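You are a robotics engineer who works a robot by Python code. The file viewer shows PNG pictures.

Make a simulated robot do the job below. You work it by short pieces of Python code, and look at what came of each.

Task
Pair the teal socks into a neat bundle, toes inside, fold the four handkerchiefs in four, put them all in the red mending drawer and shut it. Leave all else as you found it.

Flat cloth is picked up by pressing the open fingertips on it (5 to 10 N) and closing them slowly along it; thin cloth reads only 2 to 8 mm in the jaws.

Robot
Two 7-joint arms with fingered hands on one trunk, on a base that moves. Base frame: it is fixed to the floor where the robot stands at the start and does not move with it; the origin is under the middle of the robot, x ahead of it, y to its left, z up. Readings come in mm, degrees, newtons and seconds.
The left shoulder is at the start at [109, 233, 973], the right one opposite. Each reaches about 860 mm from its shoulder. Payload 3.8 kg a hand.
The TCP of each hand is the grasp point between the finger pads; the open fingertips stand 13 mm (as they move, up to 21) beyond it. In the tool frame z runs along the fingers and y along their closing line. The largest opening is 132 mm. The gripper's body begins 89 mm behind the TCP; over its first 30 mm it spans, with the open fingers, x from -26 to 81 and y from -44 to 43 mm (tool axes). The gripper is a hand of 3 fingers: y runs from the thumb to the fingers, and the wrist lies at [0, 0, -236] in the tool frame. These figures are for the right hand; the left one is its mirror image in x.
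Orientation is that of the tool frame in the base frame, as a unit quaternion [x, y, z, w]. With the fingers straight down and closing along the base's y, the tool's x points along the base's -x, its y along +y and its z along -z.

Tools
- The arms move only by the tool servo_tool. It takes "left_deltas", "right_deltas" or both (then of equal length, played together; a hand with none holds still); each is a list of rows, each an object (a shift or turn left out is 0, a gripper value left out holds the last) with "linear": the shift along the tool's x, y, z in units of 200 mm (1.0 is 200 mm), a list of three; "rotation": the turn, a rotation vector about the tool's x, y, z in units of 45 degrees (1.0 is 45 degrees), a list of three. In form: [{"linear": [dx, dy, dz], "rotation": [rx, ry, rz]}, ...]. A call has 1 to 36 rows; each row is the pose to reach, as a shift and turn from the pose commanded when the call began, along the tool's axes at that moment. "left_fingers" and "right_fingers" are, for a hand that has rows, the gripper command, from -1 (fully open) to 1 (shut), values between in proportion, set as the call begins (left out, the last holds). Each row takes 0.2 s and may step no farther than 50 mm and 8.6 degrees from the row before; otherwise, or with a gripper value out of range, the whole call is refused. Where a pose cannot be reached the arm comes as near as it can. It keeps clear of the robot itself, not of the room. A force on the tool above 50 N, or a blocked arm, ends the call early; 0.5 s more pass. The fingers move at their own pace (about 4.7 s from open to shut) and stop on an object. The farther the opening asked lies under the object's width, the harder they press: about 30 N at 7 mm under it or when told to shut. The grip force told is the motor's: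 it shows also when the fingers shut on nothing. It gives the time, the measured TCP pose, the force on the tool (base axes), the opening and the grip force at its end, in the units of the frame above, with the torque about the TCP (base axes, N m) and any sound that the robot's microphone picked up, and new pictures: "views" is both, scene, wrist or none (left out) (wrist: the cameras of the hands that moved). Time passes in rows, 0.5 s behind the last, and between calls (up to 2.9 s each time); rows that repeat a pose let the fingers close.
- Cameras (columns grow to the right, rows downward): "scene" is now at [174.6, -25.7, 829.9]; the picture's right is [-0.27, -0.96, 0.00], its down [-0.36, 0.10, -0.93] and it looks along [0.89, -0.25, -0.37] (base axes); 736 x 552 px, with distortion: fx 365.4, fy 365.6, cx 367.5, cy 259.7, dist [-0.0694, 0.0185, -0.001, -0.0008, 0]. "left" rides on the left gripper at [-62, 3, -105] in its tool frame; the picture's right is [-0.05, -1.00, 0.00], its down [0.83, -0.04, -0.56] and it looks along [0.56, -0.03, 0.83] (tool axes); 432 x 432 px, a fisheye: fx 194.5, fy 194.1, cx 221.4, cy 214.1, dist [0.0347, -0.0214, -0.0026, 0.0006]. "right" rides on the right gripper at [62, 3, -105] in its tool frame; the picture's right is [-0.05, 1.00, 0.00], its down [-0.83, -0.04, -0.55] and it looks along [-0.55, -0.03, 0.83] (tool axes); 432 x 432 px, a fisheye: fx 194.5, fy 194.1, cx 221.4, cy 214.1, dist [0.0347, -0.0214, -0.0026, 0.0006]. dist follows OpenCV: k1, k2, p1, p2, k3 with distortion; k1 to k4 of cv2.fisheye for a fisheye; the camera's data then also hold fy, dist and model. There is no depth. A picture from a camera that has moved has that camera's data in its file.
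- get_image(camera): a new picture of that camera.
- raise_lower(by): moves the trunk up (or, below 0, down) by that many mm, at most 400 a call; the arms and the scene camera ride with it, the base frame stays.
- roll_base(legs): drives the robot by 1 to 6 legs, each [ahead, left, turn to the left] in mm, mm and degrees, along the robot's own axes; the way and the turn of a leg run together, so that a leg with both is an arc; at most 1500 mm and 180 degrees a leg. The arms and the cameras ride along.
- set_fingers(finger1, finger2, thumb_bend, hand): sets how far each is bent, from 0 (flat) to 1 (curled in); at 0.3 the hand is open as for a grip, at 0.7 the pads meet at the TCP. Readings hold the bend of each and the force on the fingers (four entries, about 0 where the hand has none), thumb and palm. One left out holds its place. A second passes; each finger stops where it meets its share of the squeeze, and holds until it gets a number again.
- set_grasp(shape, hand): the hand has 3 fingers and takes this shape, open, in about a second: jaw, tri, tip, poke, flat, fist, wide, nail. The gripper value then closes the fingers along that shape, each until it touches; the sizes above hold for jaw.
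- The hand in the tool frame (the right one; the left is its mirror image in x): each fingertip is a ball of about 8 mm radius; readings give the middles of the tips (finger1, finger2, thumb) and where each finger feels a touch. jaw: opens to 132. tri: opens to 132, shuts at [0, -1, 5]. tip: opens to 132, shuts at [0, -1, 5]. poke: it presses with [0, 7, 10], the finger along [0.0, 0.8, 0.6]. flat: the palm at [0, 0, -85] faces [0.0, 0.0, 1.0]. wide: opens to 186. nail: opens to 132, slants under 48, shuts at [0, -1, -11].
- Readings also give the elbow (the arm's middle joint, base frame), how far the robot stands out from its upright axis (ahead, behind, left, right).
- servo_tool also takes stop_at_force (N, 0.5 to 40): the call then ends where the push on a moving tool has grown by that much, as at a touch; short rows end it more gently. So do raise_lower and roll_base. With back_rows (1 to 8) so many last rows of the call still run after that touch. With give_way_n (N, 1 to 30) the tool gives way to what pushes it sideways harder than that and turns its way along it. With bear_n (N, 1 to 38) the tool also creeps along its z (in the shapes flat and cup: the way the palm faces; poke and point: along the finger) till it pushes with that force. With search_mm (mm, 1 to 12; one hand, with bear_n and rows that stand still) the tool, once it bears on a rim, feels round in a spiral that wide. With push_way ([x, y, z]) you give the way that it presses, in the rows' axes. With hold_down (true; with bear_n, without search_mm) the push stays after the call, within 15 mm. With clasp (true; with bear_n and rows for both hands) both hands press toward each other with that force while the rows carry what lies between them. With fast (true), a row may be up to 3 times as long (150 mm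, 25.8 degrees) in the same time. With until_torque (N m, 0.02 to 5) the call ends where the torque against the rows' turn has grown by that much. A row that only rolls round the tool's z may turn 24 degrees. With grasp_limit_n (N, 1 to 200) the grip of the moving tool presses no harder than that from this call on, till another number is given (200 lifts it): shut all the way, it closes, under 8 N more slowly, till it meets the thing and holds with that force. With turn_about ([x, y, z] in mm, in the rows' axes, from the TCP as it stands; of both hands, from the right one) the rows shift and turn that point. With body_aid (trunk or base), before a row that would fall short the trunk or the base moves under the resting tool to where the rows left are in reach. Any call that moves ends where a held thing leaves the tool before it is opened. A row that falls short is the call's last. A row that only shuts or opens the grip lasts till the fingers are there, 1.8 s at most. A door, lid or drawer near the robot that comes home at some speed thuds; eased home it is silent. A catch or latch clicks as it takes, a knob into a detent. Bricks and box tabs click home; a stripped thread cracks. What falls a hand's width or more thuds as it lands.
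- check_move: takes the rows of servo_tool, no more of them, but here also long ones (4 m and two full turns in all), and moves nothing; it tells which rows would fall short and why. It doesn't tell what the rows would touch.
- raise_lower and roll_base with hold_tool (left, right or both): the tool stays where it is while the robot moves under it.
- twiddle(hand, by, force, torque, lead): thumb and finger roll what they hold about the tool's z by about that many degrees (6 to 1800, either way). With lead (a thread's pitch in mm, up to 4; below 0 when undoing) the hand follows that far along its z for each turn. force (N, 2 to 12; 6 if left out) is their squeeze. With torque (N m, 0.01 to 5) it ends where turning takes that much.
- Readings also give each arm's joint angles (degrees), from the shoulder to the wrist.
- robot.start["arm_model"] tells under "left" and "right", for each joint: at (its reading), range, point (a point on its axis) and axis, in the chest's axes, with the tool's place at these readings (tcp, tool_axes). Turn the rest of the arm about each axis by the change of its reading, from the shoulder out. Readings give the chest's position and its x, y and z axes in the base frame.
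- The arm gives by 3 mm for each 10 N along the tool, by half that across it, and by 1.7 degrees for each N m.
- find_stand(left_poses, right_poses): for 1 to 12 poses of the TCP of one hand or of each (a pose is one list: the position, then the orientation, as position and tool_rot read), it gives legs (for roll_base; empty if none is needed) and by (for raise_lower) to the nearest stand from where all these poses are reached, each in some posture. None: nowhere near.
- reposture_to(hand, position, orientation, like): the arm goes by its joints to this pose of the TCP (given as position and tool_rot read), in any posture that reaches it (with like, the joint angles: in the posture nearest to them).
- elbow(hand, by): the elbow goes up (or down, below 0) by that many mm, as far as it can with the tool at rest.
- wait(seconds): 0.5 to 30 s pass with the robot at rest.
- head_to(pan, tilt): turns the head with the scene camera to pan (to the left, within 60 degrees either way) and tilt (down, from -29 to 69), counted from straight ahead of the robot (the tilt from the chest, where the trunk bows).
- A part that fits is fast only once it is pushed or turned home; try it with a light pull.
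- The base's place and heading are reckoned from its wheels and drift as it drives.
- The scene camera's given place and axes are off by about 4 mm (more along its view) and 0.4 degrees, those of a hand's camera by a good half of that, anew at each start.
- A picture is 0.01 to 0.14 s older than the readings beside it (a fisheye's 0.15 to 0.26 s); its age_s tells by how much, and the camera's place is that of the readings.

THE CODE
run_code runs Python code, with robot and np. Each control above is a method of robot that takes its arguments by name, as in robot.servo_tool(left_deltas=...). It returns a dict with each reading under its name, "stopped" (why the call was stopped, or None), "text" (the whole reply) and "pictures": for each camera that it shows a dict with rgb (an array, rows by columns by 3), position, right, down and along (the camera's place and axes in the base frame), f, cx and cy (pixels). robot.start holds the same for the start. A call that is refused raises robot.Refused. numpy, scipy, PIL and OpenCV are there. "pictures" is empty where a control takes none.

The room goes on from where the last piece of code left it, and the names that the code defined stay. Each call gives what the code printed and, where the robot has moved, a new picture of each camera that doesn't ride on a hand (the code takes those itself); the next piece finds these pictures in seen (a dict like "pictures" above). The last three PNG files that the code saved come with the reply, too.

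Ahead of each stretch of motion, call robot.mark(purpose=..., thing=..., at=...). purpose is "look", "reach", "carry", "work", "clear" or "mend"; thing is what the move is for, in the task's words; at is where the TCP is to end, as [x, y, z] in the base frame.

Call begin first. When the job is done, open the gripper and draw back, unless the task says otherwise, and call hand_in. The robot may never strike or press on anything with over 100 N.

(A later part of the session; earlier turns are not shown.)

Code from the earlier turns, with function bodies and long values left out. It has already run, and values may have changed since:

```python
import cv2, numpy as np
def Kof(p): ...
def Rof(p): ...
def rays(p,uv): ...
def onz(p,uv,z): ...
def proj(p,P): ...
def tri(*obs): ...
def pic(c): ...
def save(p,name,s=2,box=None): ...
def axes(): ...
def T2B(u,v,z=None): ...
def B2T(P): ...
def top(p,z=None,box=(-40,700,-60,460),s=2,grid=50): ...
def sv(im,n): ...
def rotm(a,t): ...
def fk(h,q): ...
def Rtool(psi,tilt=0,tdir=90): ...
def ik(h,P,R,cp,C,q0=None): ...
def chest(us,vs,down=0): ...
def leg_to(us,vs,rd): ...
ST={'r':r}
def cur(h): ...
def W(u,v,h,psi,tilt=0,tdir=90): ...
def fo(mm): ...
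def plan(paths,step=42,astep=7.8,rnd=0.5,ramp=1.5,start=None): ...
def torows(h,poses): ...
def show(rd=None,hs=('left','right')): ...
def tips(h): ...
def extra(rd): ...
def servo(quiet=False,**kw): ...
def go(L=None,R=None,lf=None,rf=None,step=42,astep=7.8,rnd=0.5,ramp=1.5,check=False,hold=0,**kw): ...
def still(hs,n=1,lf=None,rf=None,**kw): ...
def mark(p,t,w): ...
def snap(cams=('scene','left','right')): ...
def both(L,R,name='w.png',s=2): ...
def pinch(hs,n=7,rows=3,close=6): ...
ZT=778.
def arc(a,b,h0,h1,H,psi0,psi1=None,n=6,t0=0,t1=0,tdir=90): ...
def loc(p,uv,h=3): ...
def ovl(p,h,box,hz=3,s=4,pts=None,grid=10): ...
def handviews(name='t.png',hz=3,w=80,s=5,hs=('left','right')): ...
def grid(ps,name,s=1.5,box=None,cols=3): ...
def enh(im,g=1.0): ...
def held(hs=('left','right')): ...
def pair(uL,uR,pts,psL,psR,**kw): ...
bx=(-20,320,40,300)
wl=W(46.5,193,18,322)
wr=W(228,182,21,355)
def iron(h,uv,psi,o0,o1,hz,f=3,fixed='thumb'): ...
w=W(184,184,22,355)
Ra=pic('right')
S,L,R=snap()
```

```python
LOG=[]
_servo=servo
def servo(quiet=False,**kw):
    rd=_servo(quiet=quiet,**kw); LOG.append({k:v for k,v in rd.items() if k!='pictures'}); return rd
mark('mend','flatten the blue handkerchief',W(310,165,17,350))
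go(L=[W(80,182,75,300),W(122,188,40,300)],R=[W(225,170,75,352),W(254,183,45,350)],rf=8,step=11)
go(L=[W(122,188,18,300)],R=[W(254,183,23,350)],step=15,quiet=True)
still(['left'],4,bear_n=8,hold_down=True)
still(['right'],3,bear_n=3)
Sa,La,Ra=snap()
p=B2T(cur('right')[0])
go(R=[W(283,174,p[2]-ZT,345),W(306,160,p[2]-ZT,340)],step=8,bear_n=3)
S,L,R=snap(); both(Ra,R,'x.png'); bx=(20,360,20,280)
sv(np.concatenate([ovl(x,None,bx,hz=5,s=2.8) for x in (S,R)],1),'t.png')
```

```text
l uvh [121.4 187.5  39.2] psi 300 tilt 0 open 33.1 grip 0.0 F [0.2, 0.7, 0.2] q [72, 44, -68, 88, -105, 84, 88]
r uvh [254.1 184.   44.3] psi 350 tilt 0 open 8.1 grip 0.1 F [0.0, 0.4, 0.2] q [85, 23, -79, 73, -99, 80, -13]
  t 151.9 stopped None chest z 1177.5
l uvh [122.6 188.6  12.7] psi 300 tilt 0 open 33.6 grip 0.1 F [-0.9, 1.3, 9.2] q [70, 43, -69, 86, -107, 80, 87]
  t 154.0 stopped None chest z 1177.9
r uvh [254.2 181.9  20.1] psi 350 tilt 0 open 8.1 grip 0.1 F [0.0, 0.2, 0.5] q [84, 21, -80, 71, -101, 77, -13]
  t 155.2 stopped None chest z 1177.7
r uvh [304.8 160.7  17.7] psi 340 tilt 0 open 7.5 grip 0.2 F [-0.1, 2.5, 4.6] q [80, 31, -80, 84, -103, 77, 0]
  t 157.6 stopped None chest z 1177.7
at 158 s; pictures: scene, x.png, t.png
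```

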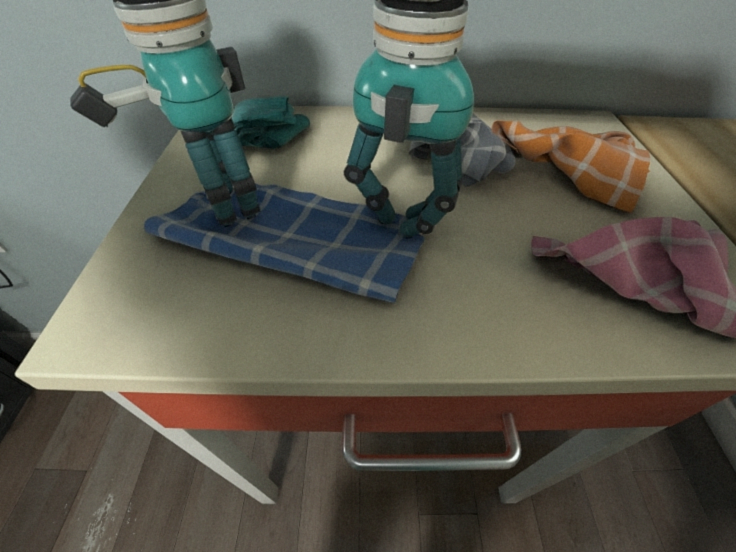

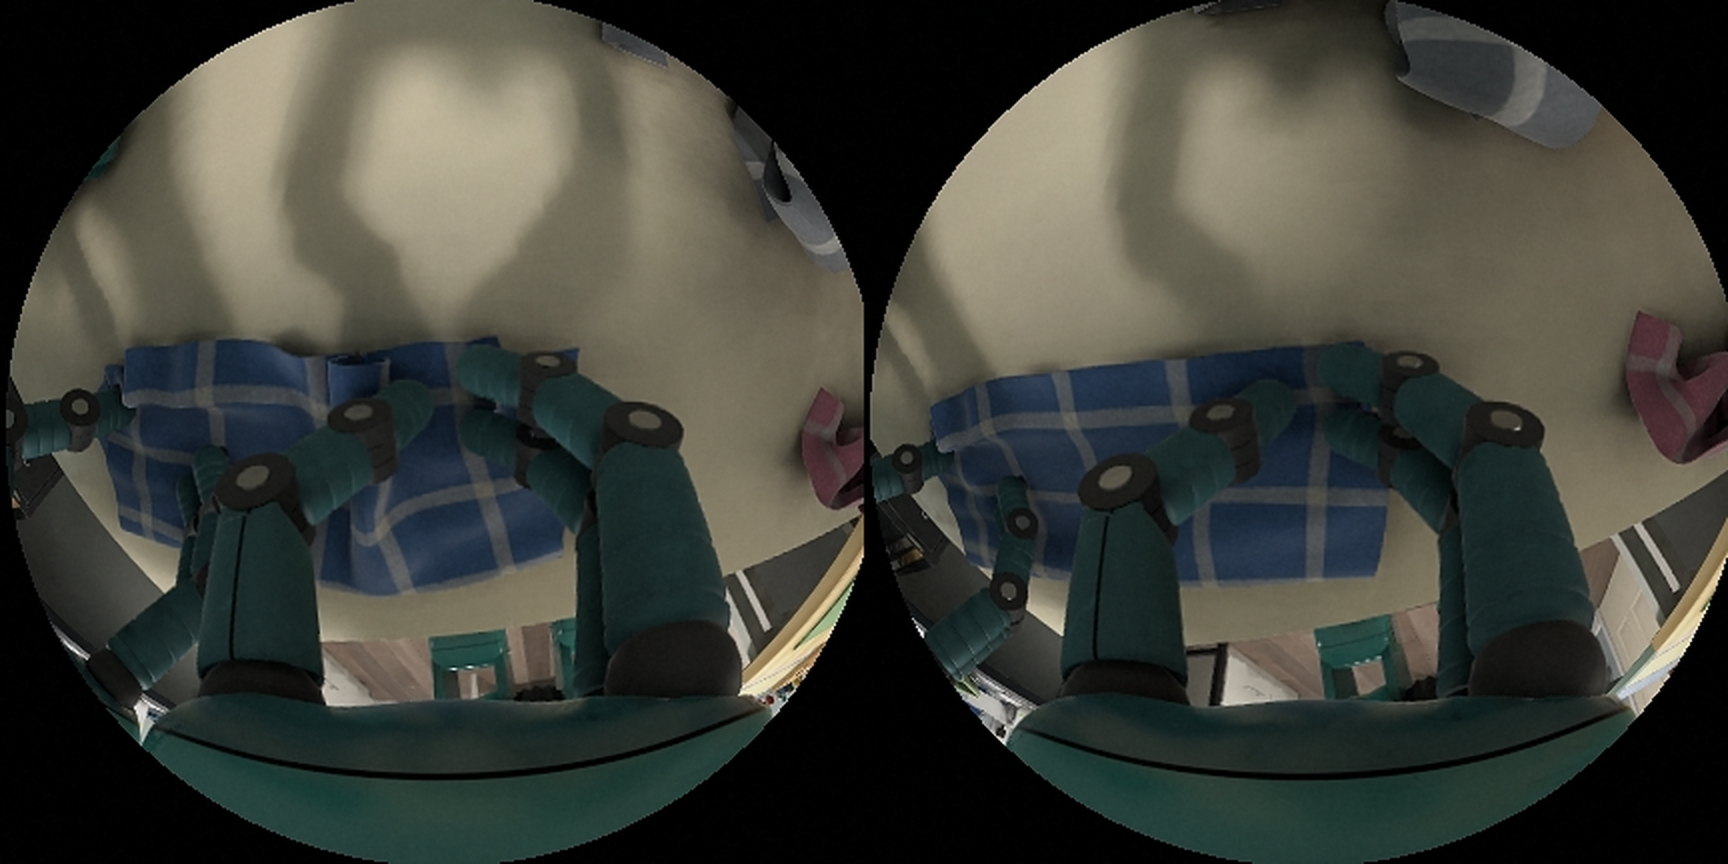

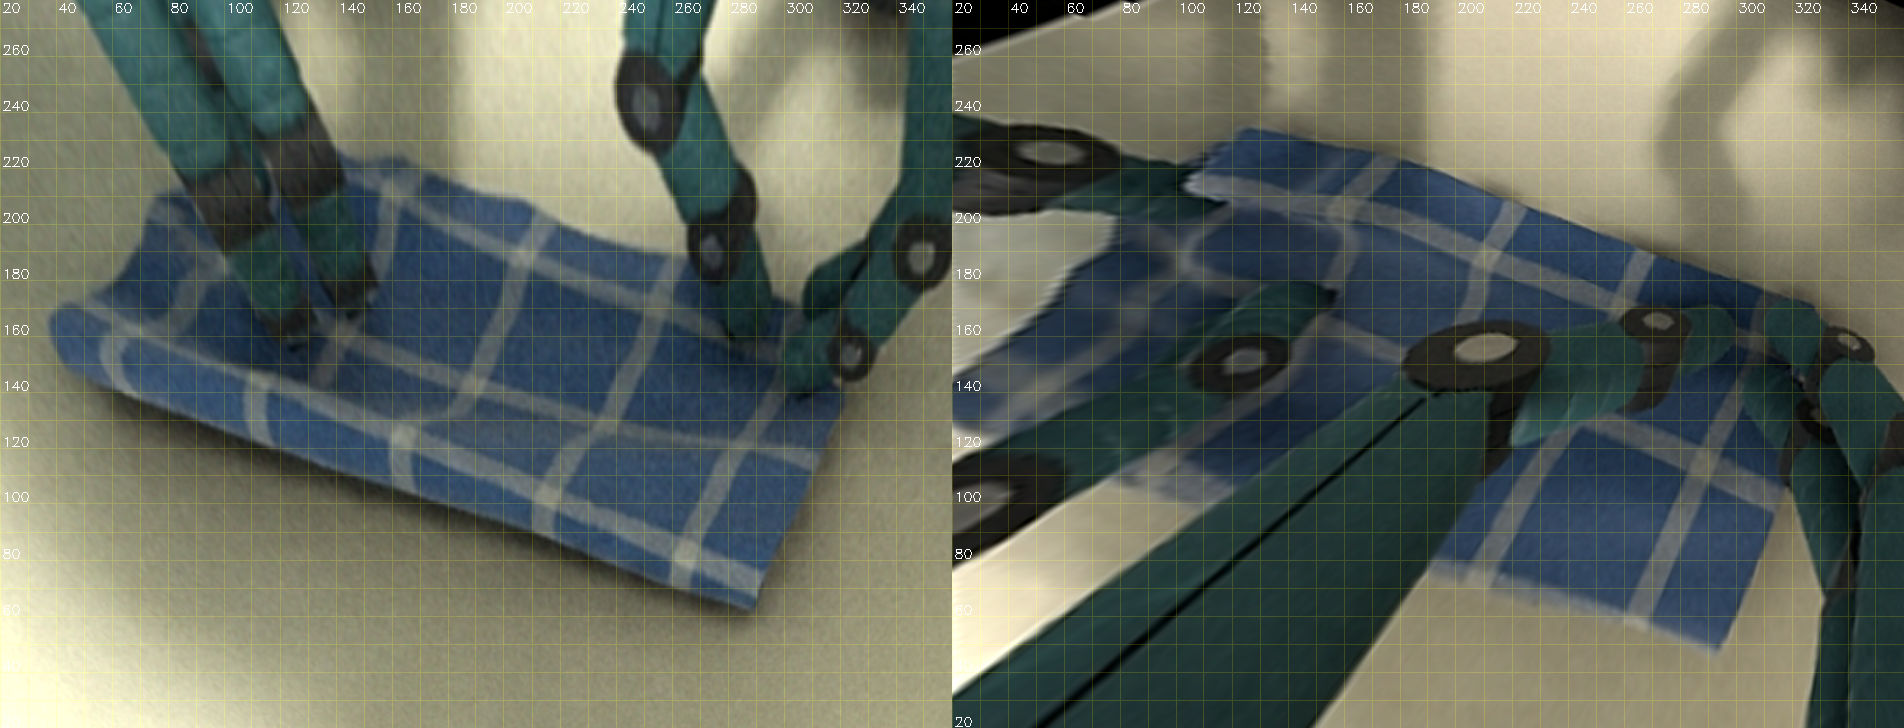

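```python
wl=W(177,112,48,341,3,71); wr=W(218,196,50,341,3,251)
Lp=[W(121,186,45,302),W(140,135,62,325),wl]; Rp=[W(305,161,48,340),W(262,190,62,341),wr]
c=go(L=Lp,R=Rp,check=True)
if 'every row' in c['text']:
    mark('reach','middle of the blue handkerchief',wl)
    go(L=Lp,R=Rp,lf=34,rf=34,step=[20,25,20])
    S,L,R=snap(); both(L,R,'x.png'); handviews(hz=4,w=90,s=5)
```

```text
8 rows: every row is in reach
left fingertips at the last pose, as now bent (base frame): [[566.0, -43.0, 817.0], [590.0, -44.0, 818.0], [580.0, 6.0, 819.0]]
right fingertips at the last pose, as now bent (base frame): [[682.0, -49.0, 821.0], [658.0, -48.0, 822.0], [672.0, -23.0, 822.0]]
l uvh [176.4 112.   45.5] psi 341 tilt 3 open 33.9 grip 0.1 F [0.2, 0.5, -0.2] q [67, 42, -66, 107, -114, 89, 147]
r uvh [218.9 195.8  48.4] psi 341 tilt 3 open 35.4 grip 0.0 F [0.1, 0.2, 0.4] q [87, 14, -77, 59, -96, 81, -10]
  t 159.9 stopped None chest z 1177.6
at 160 s; pictures: scene, x.png, t.png
```

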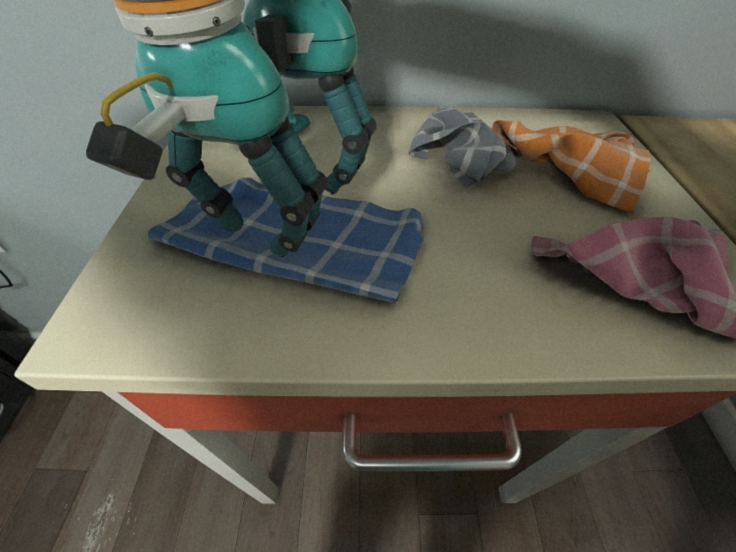

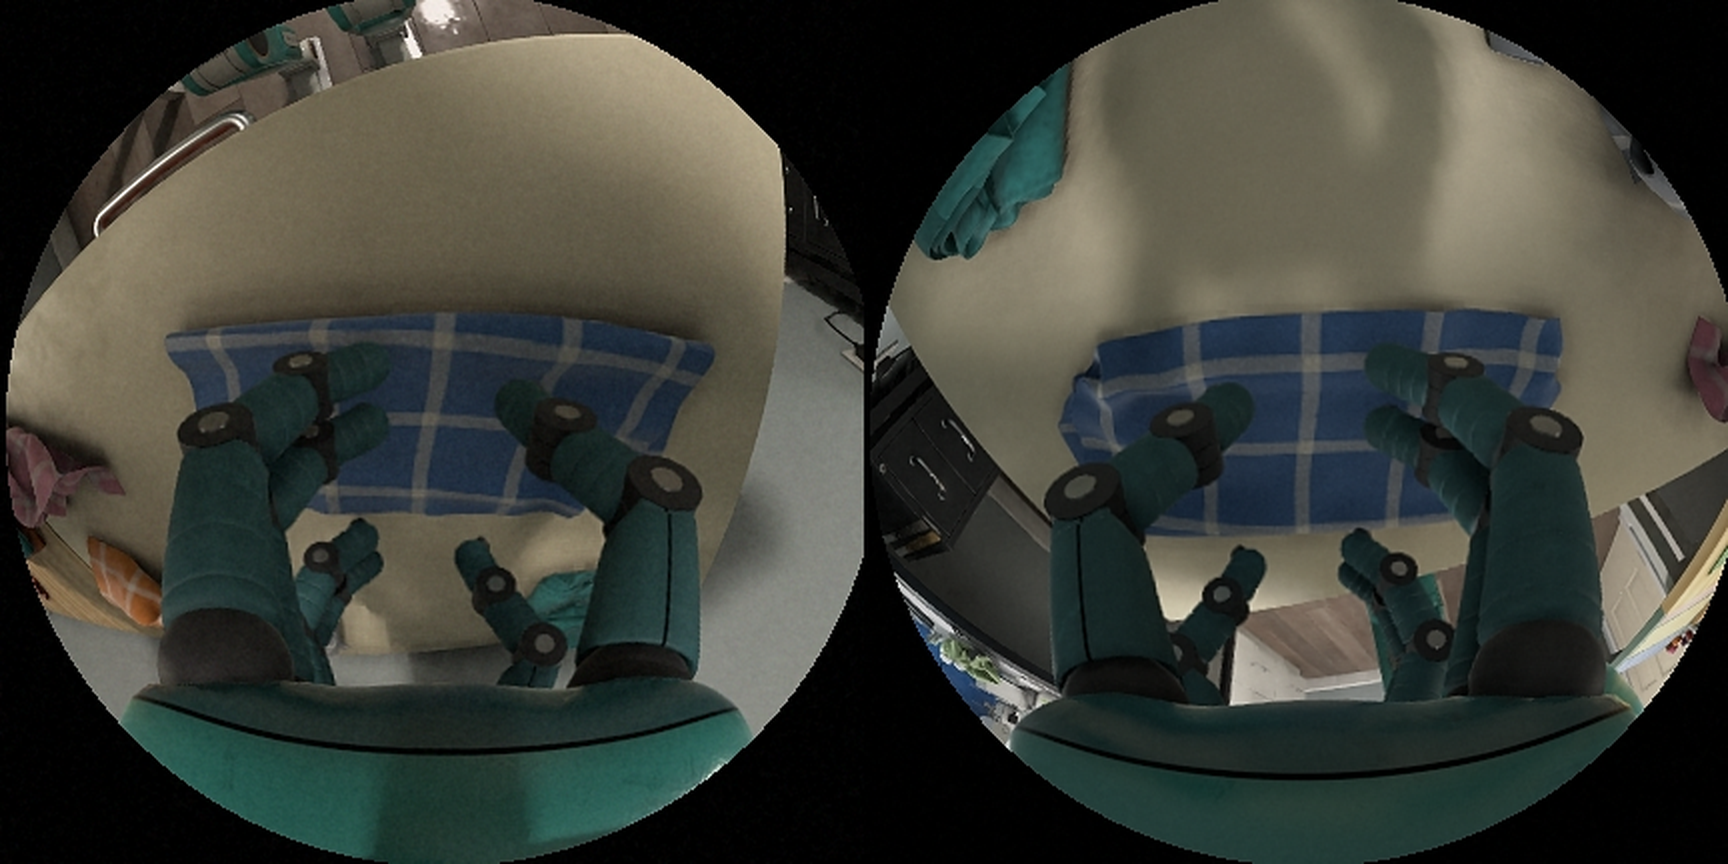

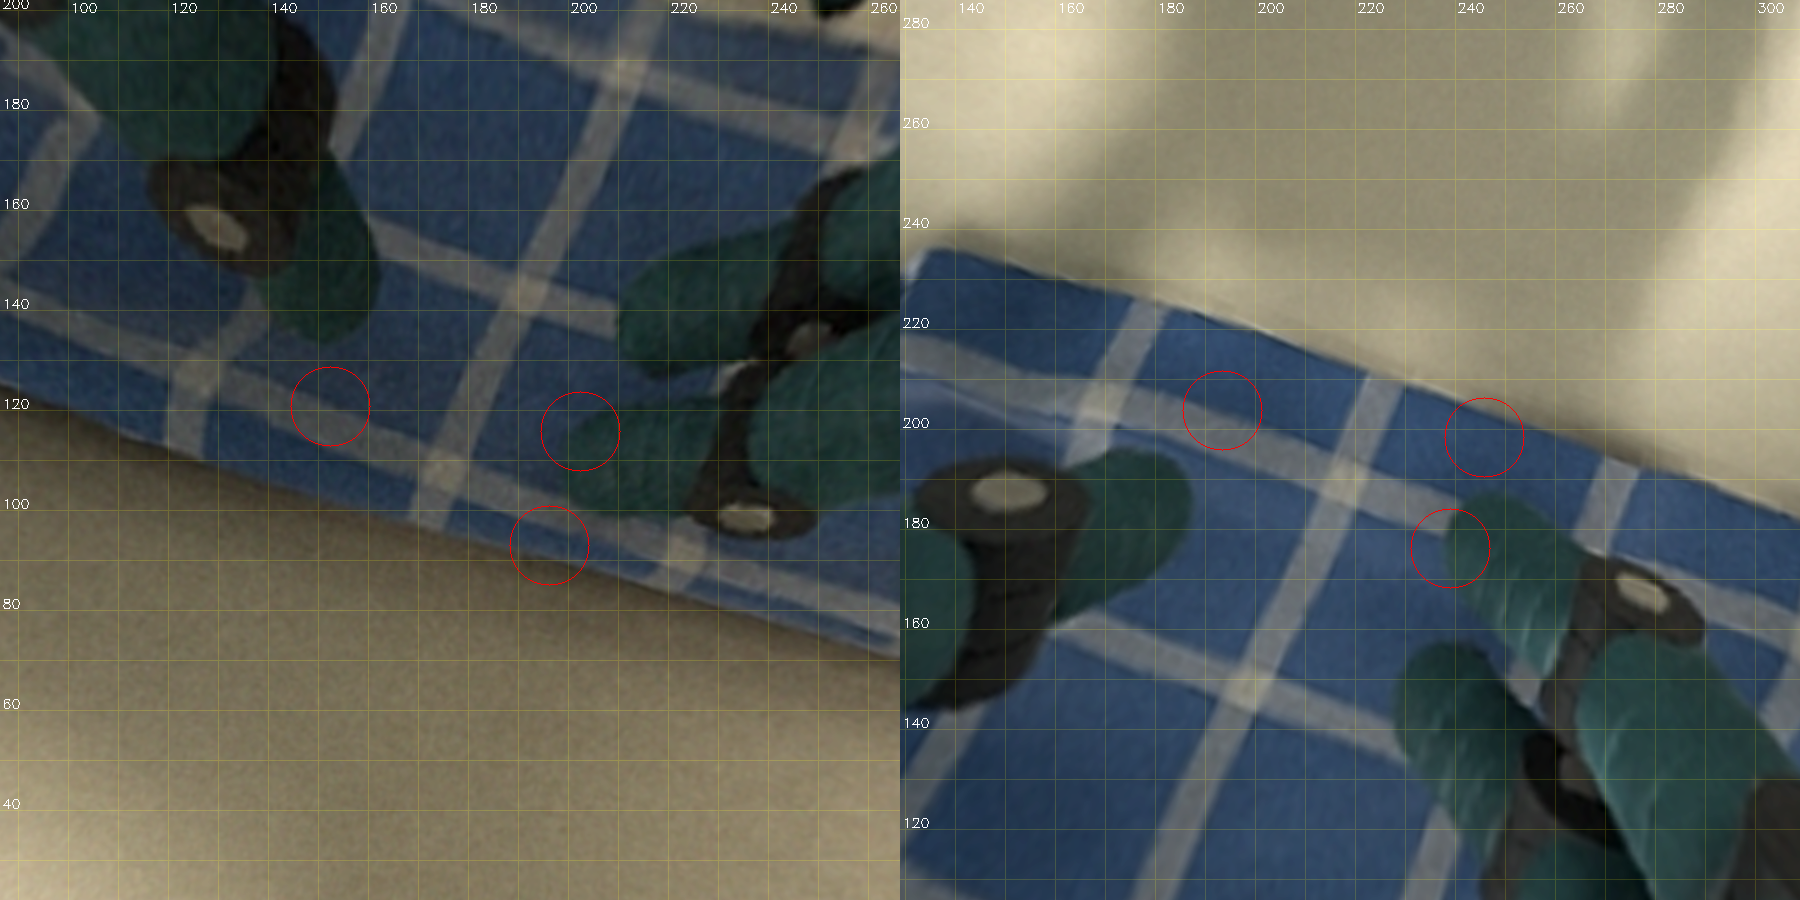

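```python
go(L=[W(180,113,18,340,2,70)],R=[W(221,194,21,340,2,250)],step=15,quiet=True)
still(['left','right'],4,bear_n=9)
still(['left','right'],2,lf=0,rf=0,bear_n=9)
La,Ra=pic('left'),pic('right')
mark('work','fold the blue handkerchief in four',W(180,125,135,345))
go(L=[W(180,113,45,340,2,70),W(180,120,135,345,2,75)],R=[W(221,194,48,340,2,250),W(214,204,138,345,2,255)],step=[15,25])
S,L,R=snap(); grid([La,Ra,L,R],'x.png',2,(20,60,412,330),2)
```

```text
l uvh [180.7 113.2  12.8] psi 341 tilt 2 open 35.1 grip 0.0 F [0.8, 1.2, 13.6] q [65, 39, -68, 102, -116, 86, 144]
r uvh [220.5 194.1  17.5] psi 340 tilt 2 open 33.9 grip 5.7 F [0.2, -0.4, 12.9] q [85, 13, -79, 58, -98, 78, -9]
  t 162.3 stopped None chest z 1177.8
l uvh [181.9 113.8  13.4] psi 340 tilt 2 open 0.0 grip 29.8 F [2.0, -0.1, 8.9] q [65, 39, -67, 103, -116, 86, 144]
r uvh [220.3 193.6  14.8] psi 340 tilt 2 open 9.3 grip 30.2 F [-1.1, -0.9, 7.9] q [84, 14, -79, 58, -98, 77, -9]
  t 165.1 stopped None chest z 1177.7
l uvh [179.5 120.8 131.3] psi 345 tilt 2 open 0.0 grip 29.8 F [5.1, -0.6, 0.3] q [74, 43, -59, 108, -104, 97, 151]
r uvh [213.2 202.6 133.1] psi 345 tilt 2 open 6.1 grip 30.5 F [-4.5, 1.0, -0.3] q [95, 17, -74, 62, -92, 87, -12]
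  t 167.0 stopped None chest z 1177.6
at 167 s; pictures: scene, x.png
```

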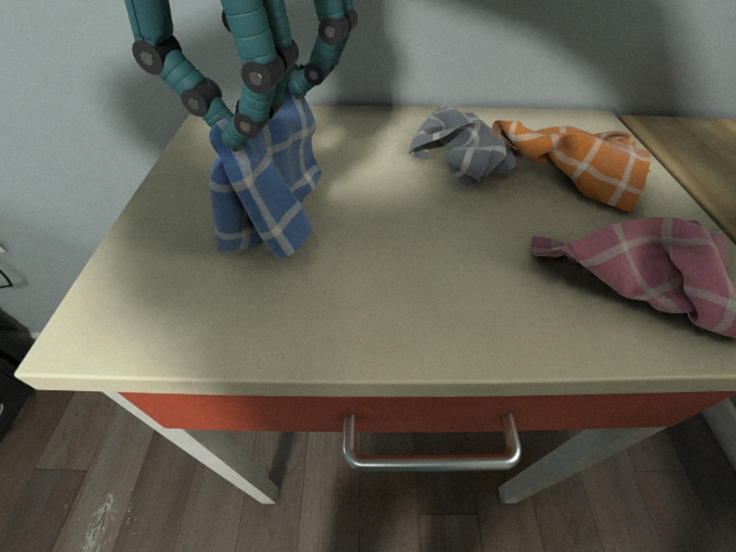

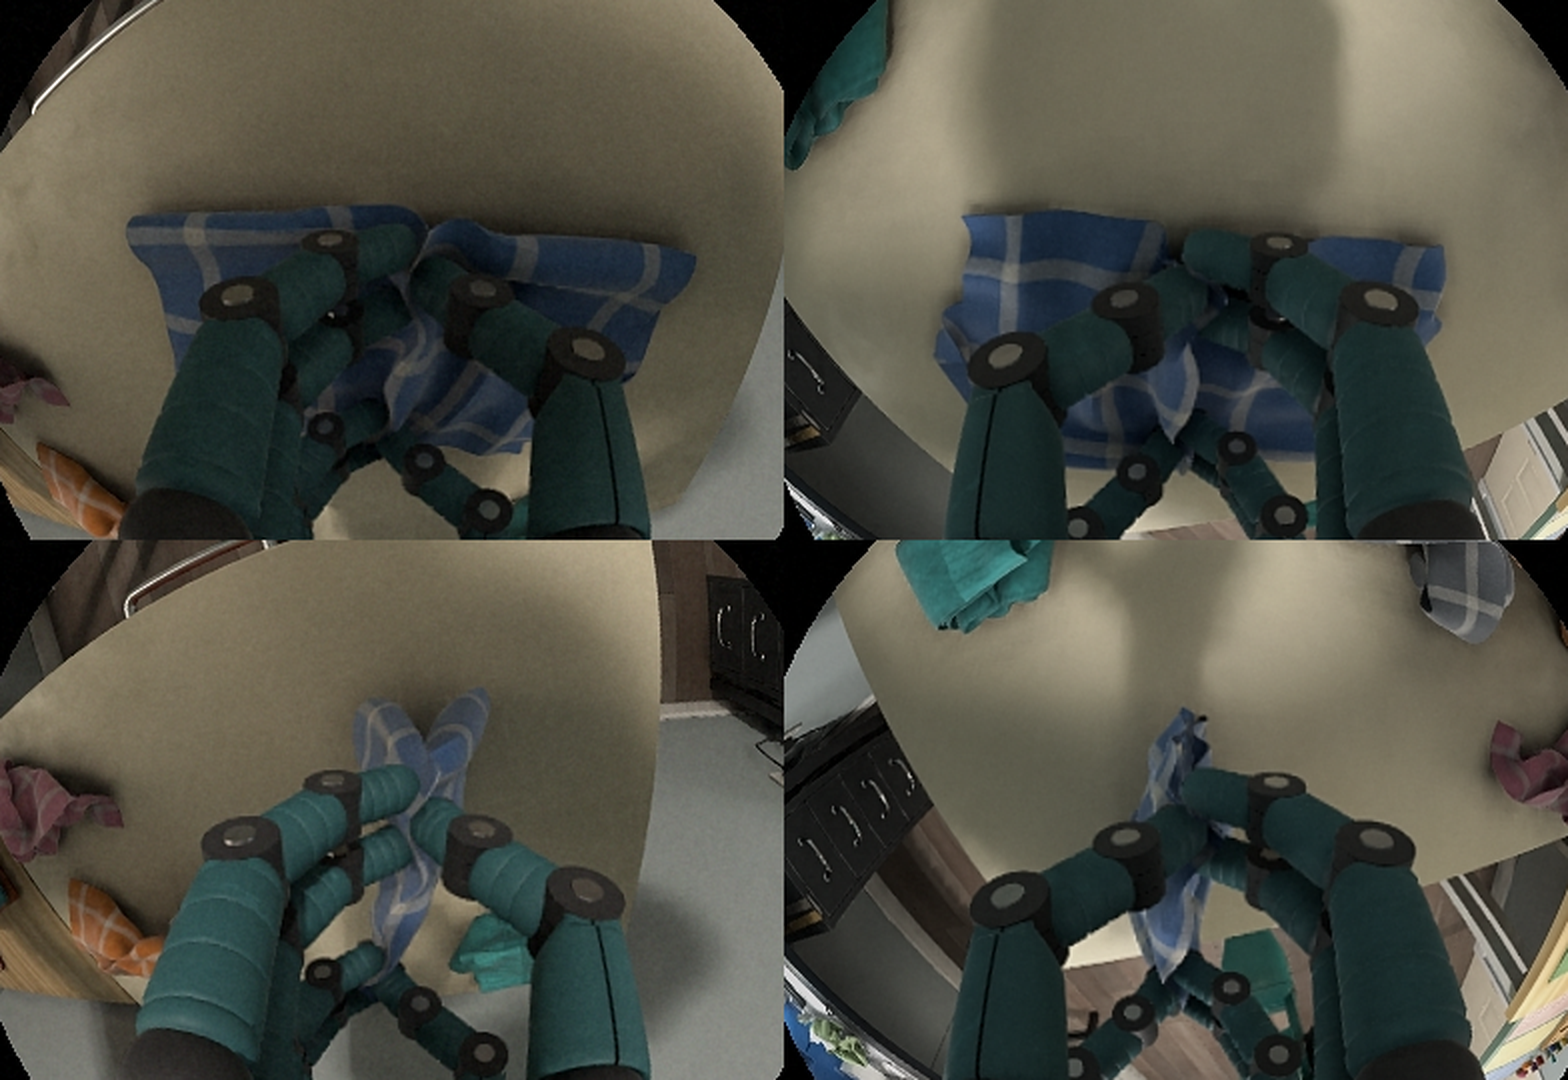

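```python
def rigid(u,v,h,ang,sp,tilt=0,out=2,dh=-3):
    """both hands on a spine; ang = direction left->right hand; fingers lean away from the fingers' side by tilt"""
    d=np.array([np.cos(np.radians(ang)),np.sin(np.radians(ang))]); n=np.array([-d[1],d[0]]); res=[]
    for sg,dz in ((-1,dh),(1,0)):
        t=tilt*n-sg*out*d; p=np.array([u,v])+sg*sp/2*d
        res.append(W(p[0],p[1],h+dz,ang+270,np.linalg.norm(t),np.degrees(np.arctan2(t[1],t[0]))))
    return res
def gopair(keys,sub=1,**kw):
    """keys: rows (u,v,h,ang,sp,tilt,out); the first is the start"""
    keys=np.array(keys,float); pts=[]; st=[]
    steps=np.broadcast_to(kw.pop('step',30),(len(keys)-1,))
    for a,b,s in zip(keys[:-1],keys[1:],steps):
        n=max(1,int(abs(b[3]-a[3])/10))
        for k in range(1,n+1): pts.append(rigid(*(a+(b-a)*k/n))); st.append(s)
    return go(L=[p[0] for p in pts],R=[p[1] for p in pts],step=st,**kw)
K=[(196,162,133,68,86,0,2),(150,200,138,30,85,8,3),(72,268,130,0,85,25,3),(70,240,97,0,85,25,3),(70,180,42,0,85,27,3),(70,152,25,0,85,28,3)]
c=gopair(K,check=True,step=[30,30,22,22,15])
if 'every row' in c['text']:
    mark('carry','folded blue handkerchief',rigid(*K[-1])[0])
    gopair(K,step=[30,30,22,22,15]); held()
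    S,L,R=snap(); both(L,R,'x.png'); save(S,'s.png',4,(60,100,330,300))
```

```text
20 rows: every row is in reach
left fingertips at the last pose, as now bent (base frame): [[572.0, 147.0, 793.0], [578.0, 124.0, 793.0], [585.0, 138.0, 800.0]]
right fingertips at the last pose, as now bent (base frame): [[601.0, 41.0, 798.0], [594.0, 64.0, 798.0], [605.0, 54.0, 806.0]]
l uvh [ 27.1 150.7  21.2] psi 271 tilt 28 open 0.0 grip 30.0 F [1.2, 1.2, 0.3] q [52, 68, -67, 121, -142, 64, 76]
r uvh [113.8 154.   26.4] psi 269 tilt 28 open 4.3 grip 29.9 F [0.5, 1.2, 0.5] q [88, 4, -89, 78, -131, 74, 101]
  t 172.9 stopped None chest z 1177.3
at 173 s; pictures: scene, x.png, s.png
```

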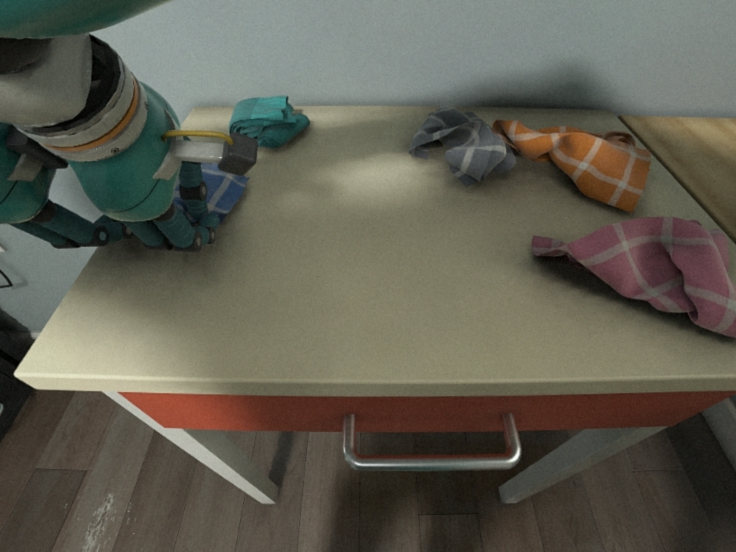

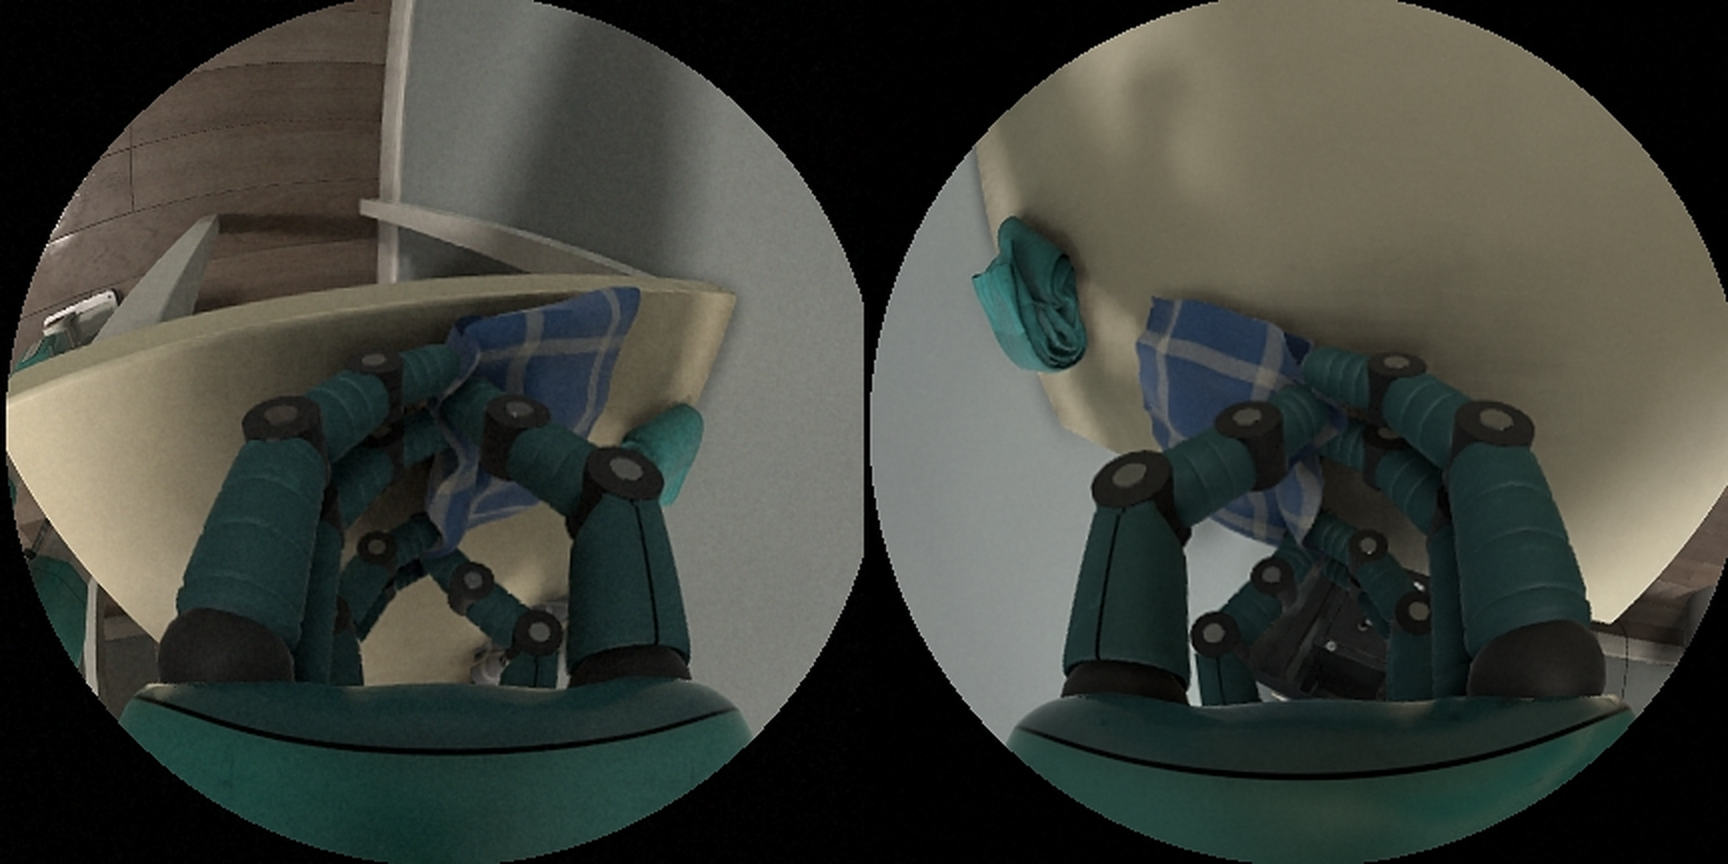

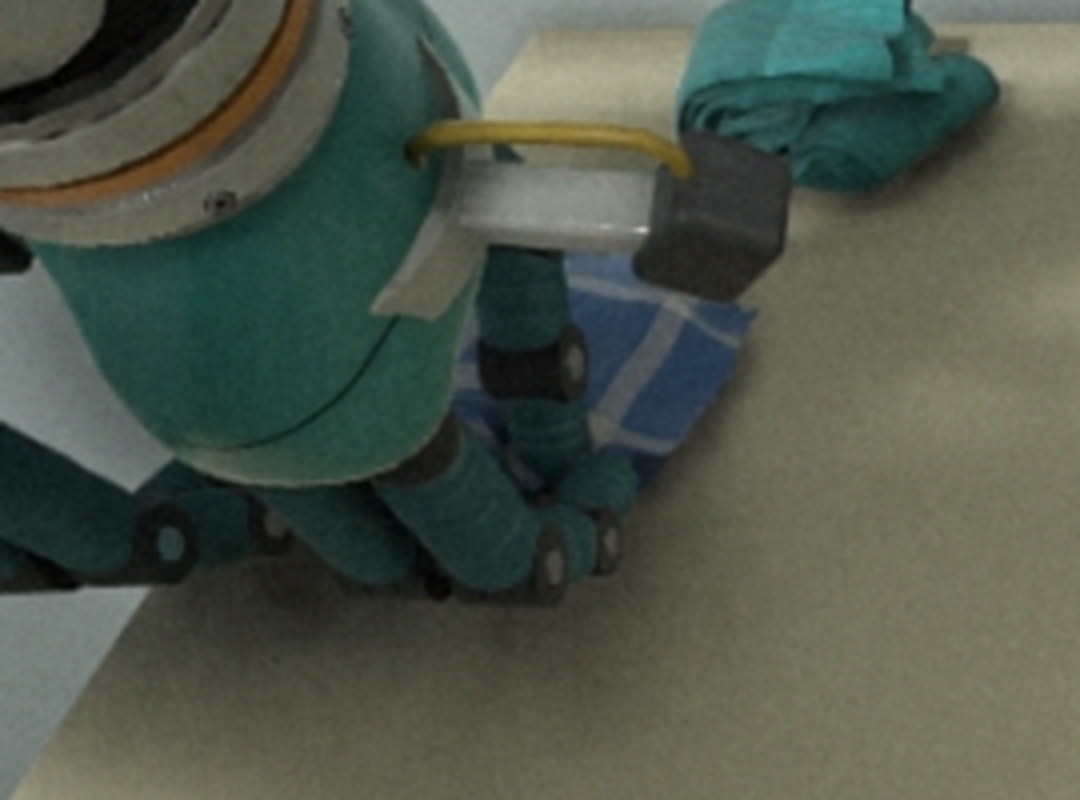

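```python
mark('clear','folded blue handkerchief',rigid(70,130,60,0,90,25,3)[0])
gopair([K[-1],(70,143,31,0,85,28,3)],lf=28,rf=28,step=3,ramp=1,quiet=True)
a=rigid(72,125,62,0,90,24,3)
mark('reach','pink handkerchief',W(470,110,150,300))
go(L=[a[0],W(120,110,120,270,8),W(250,110,150,270)],R=[a[1],W(290,115,130,280,8),W(470,110,150,300)],step=[20,42,42])
S,L,R=snap(); both(L,R,'x.png'); save(S,'s.png',5,(90,130,290,270))
```

```text
l uvh [250.  109.8 150.9] psi 270 tilt 0 open 28.4 grip 0.0 F [0.3, 0.2, 0.2] q [84, 34, -64, 102, -99, 96, 83]
r uvh [470.  109.7 151.5] psi 300 tilt 0 open 28.1 grip 0.1 F [0.0, 0.2, 0.3] q [84, 67, -74, 116, -90, 83, 37]
  t 177.4 stopped None chest z 1177.3
at 177 s; pictures: scene, x.png, s.png
```

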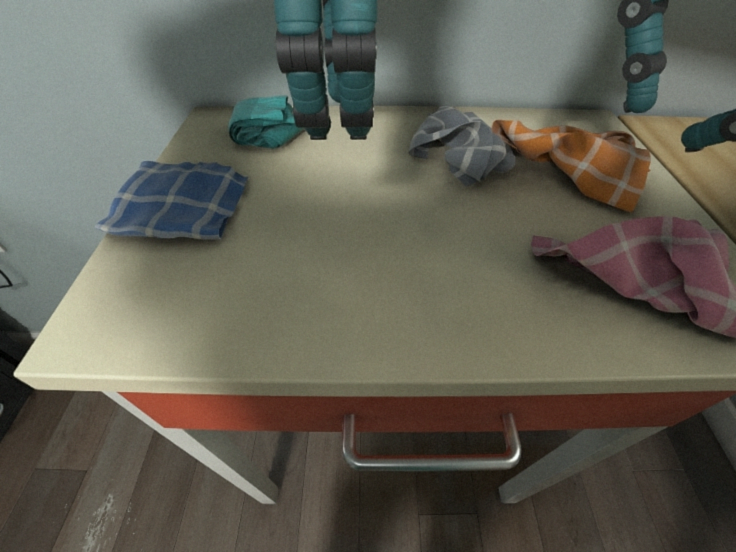

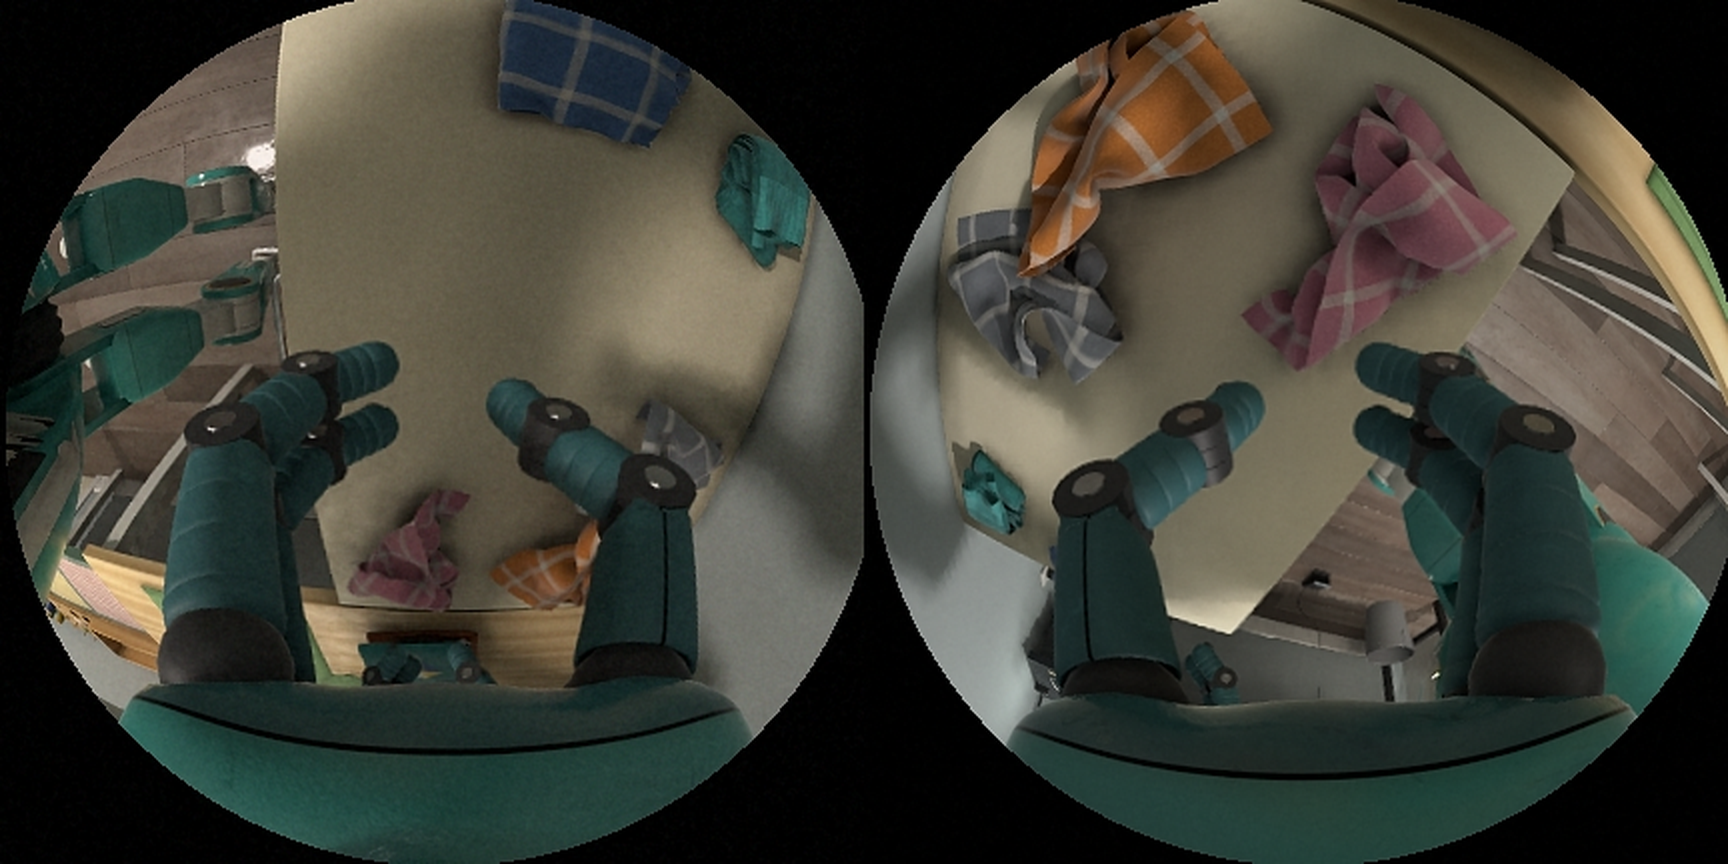

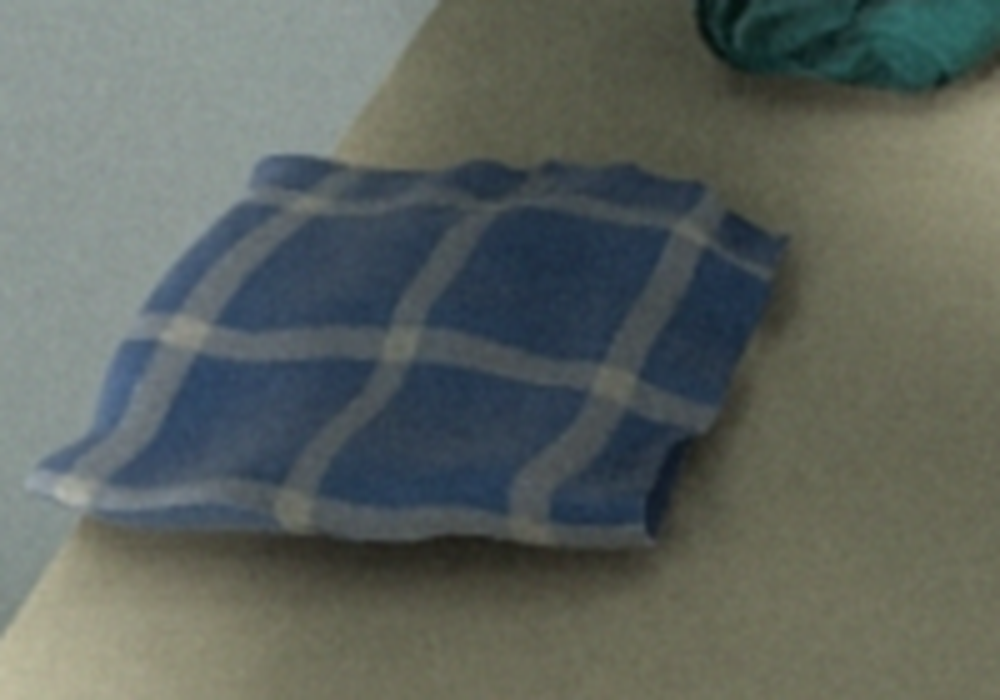

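```python
save(enh(R['rgb'][30:195,175:340],0.9),'a.png',7); save(enh(R['rgb'][0:200,30:220],0.9),'b.png',6); save(enh(S['rgb'][95:345,400:736],0.9),'c.png',4.5)
```

```text
at 177 s; pictures: a.png, b.png, c.png
```

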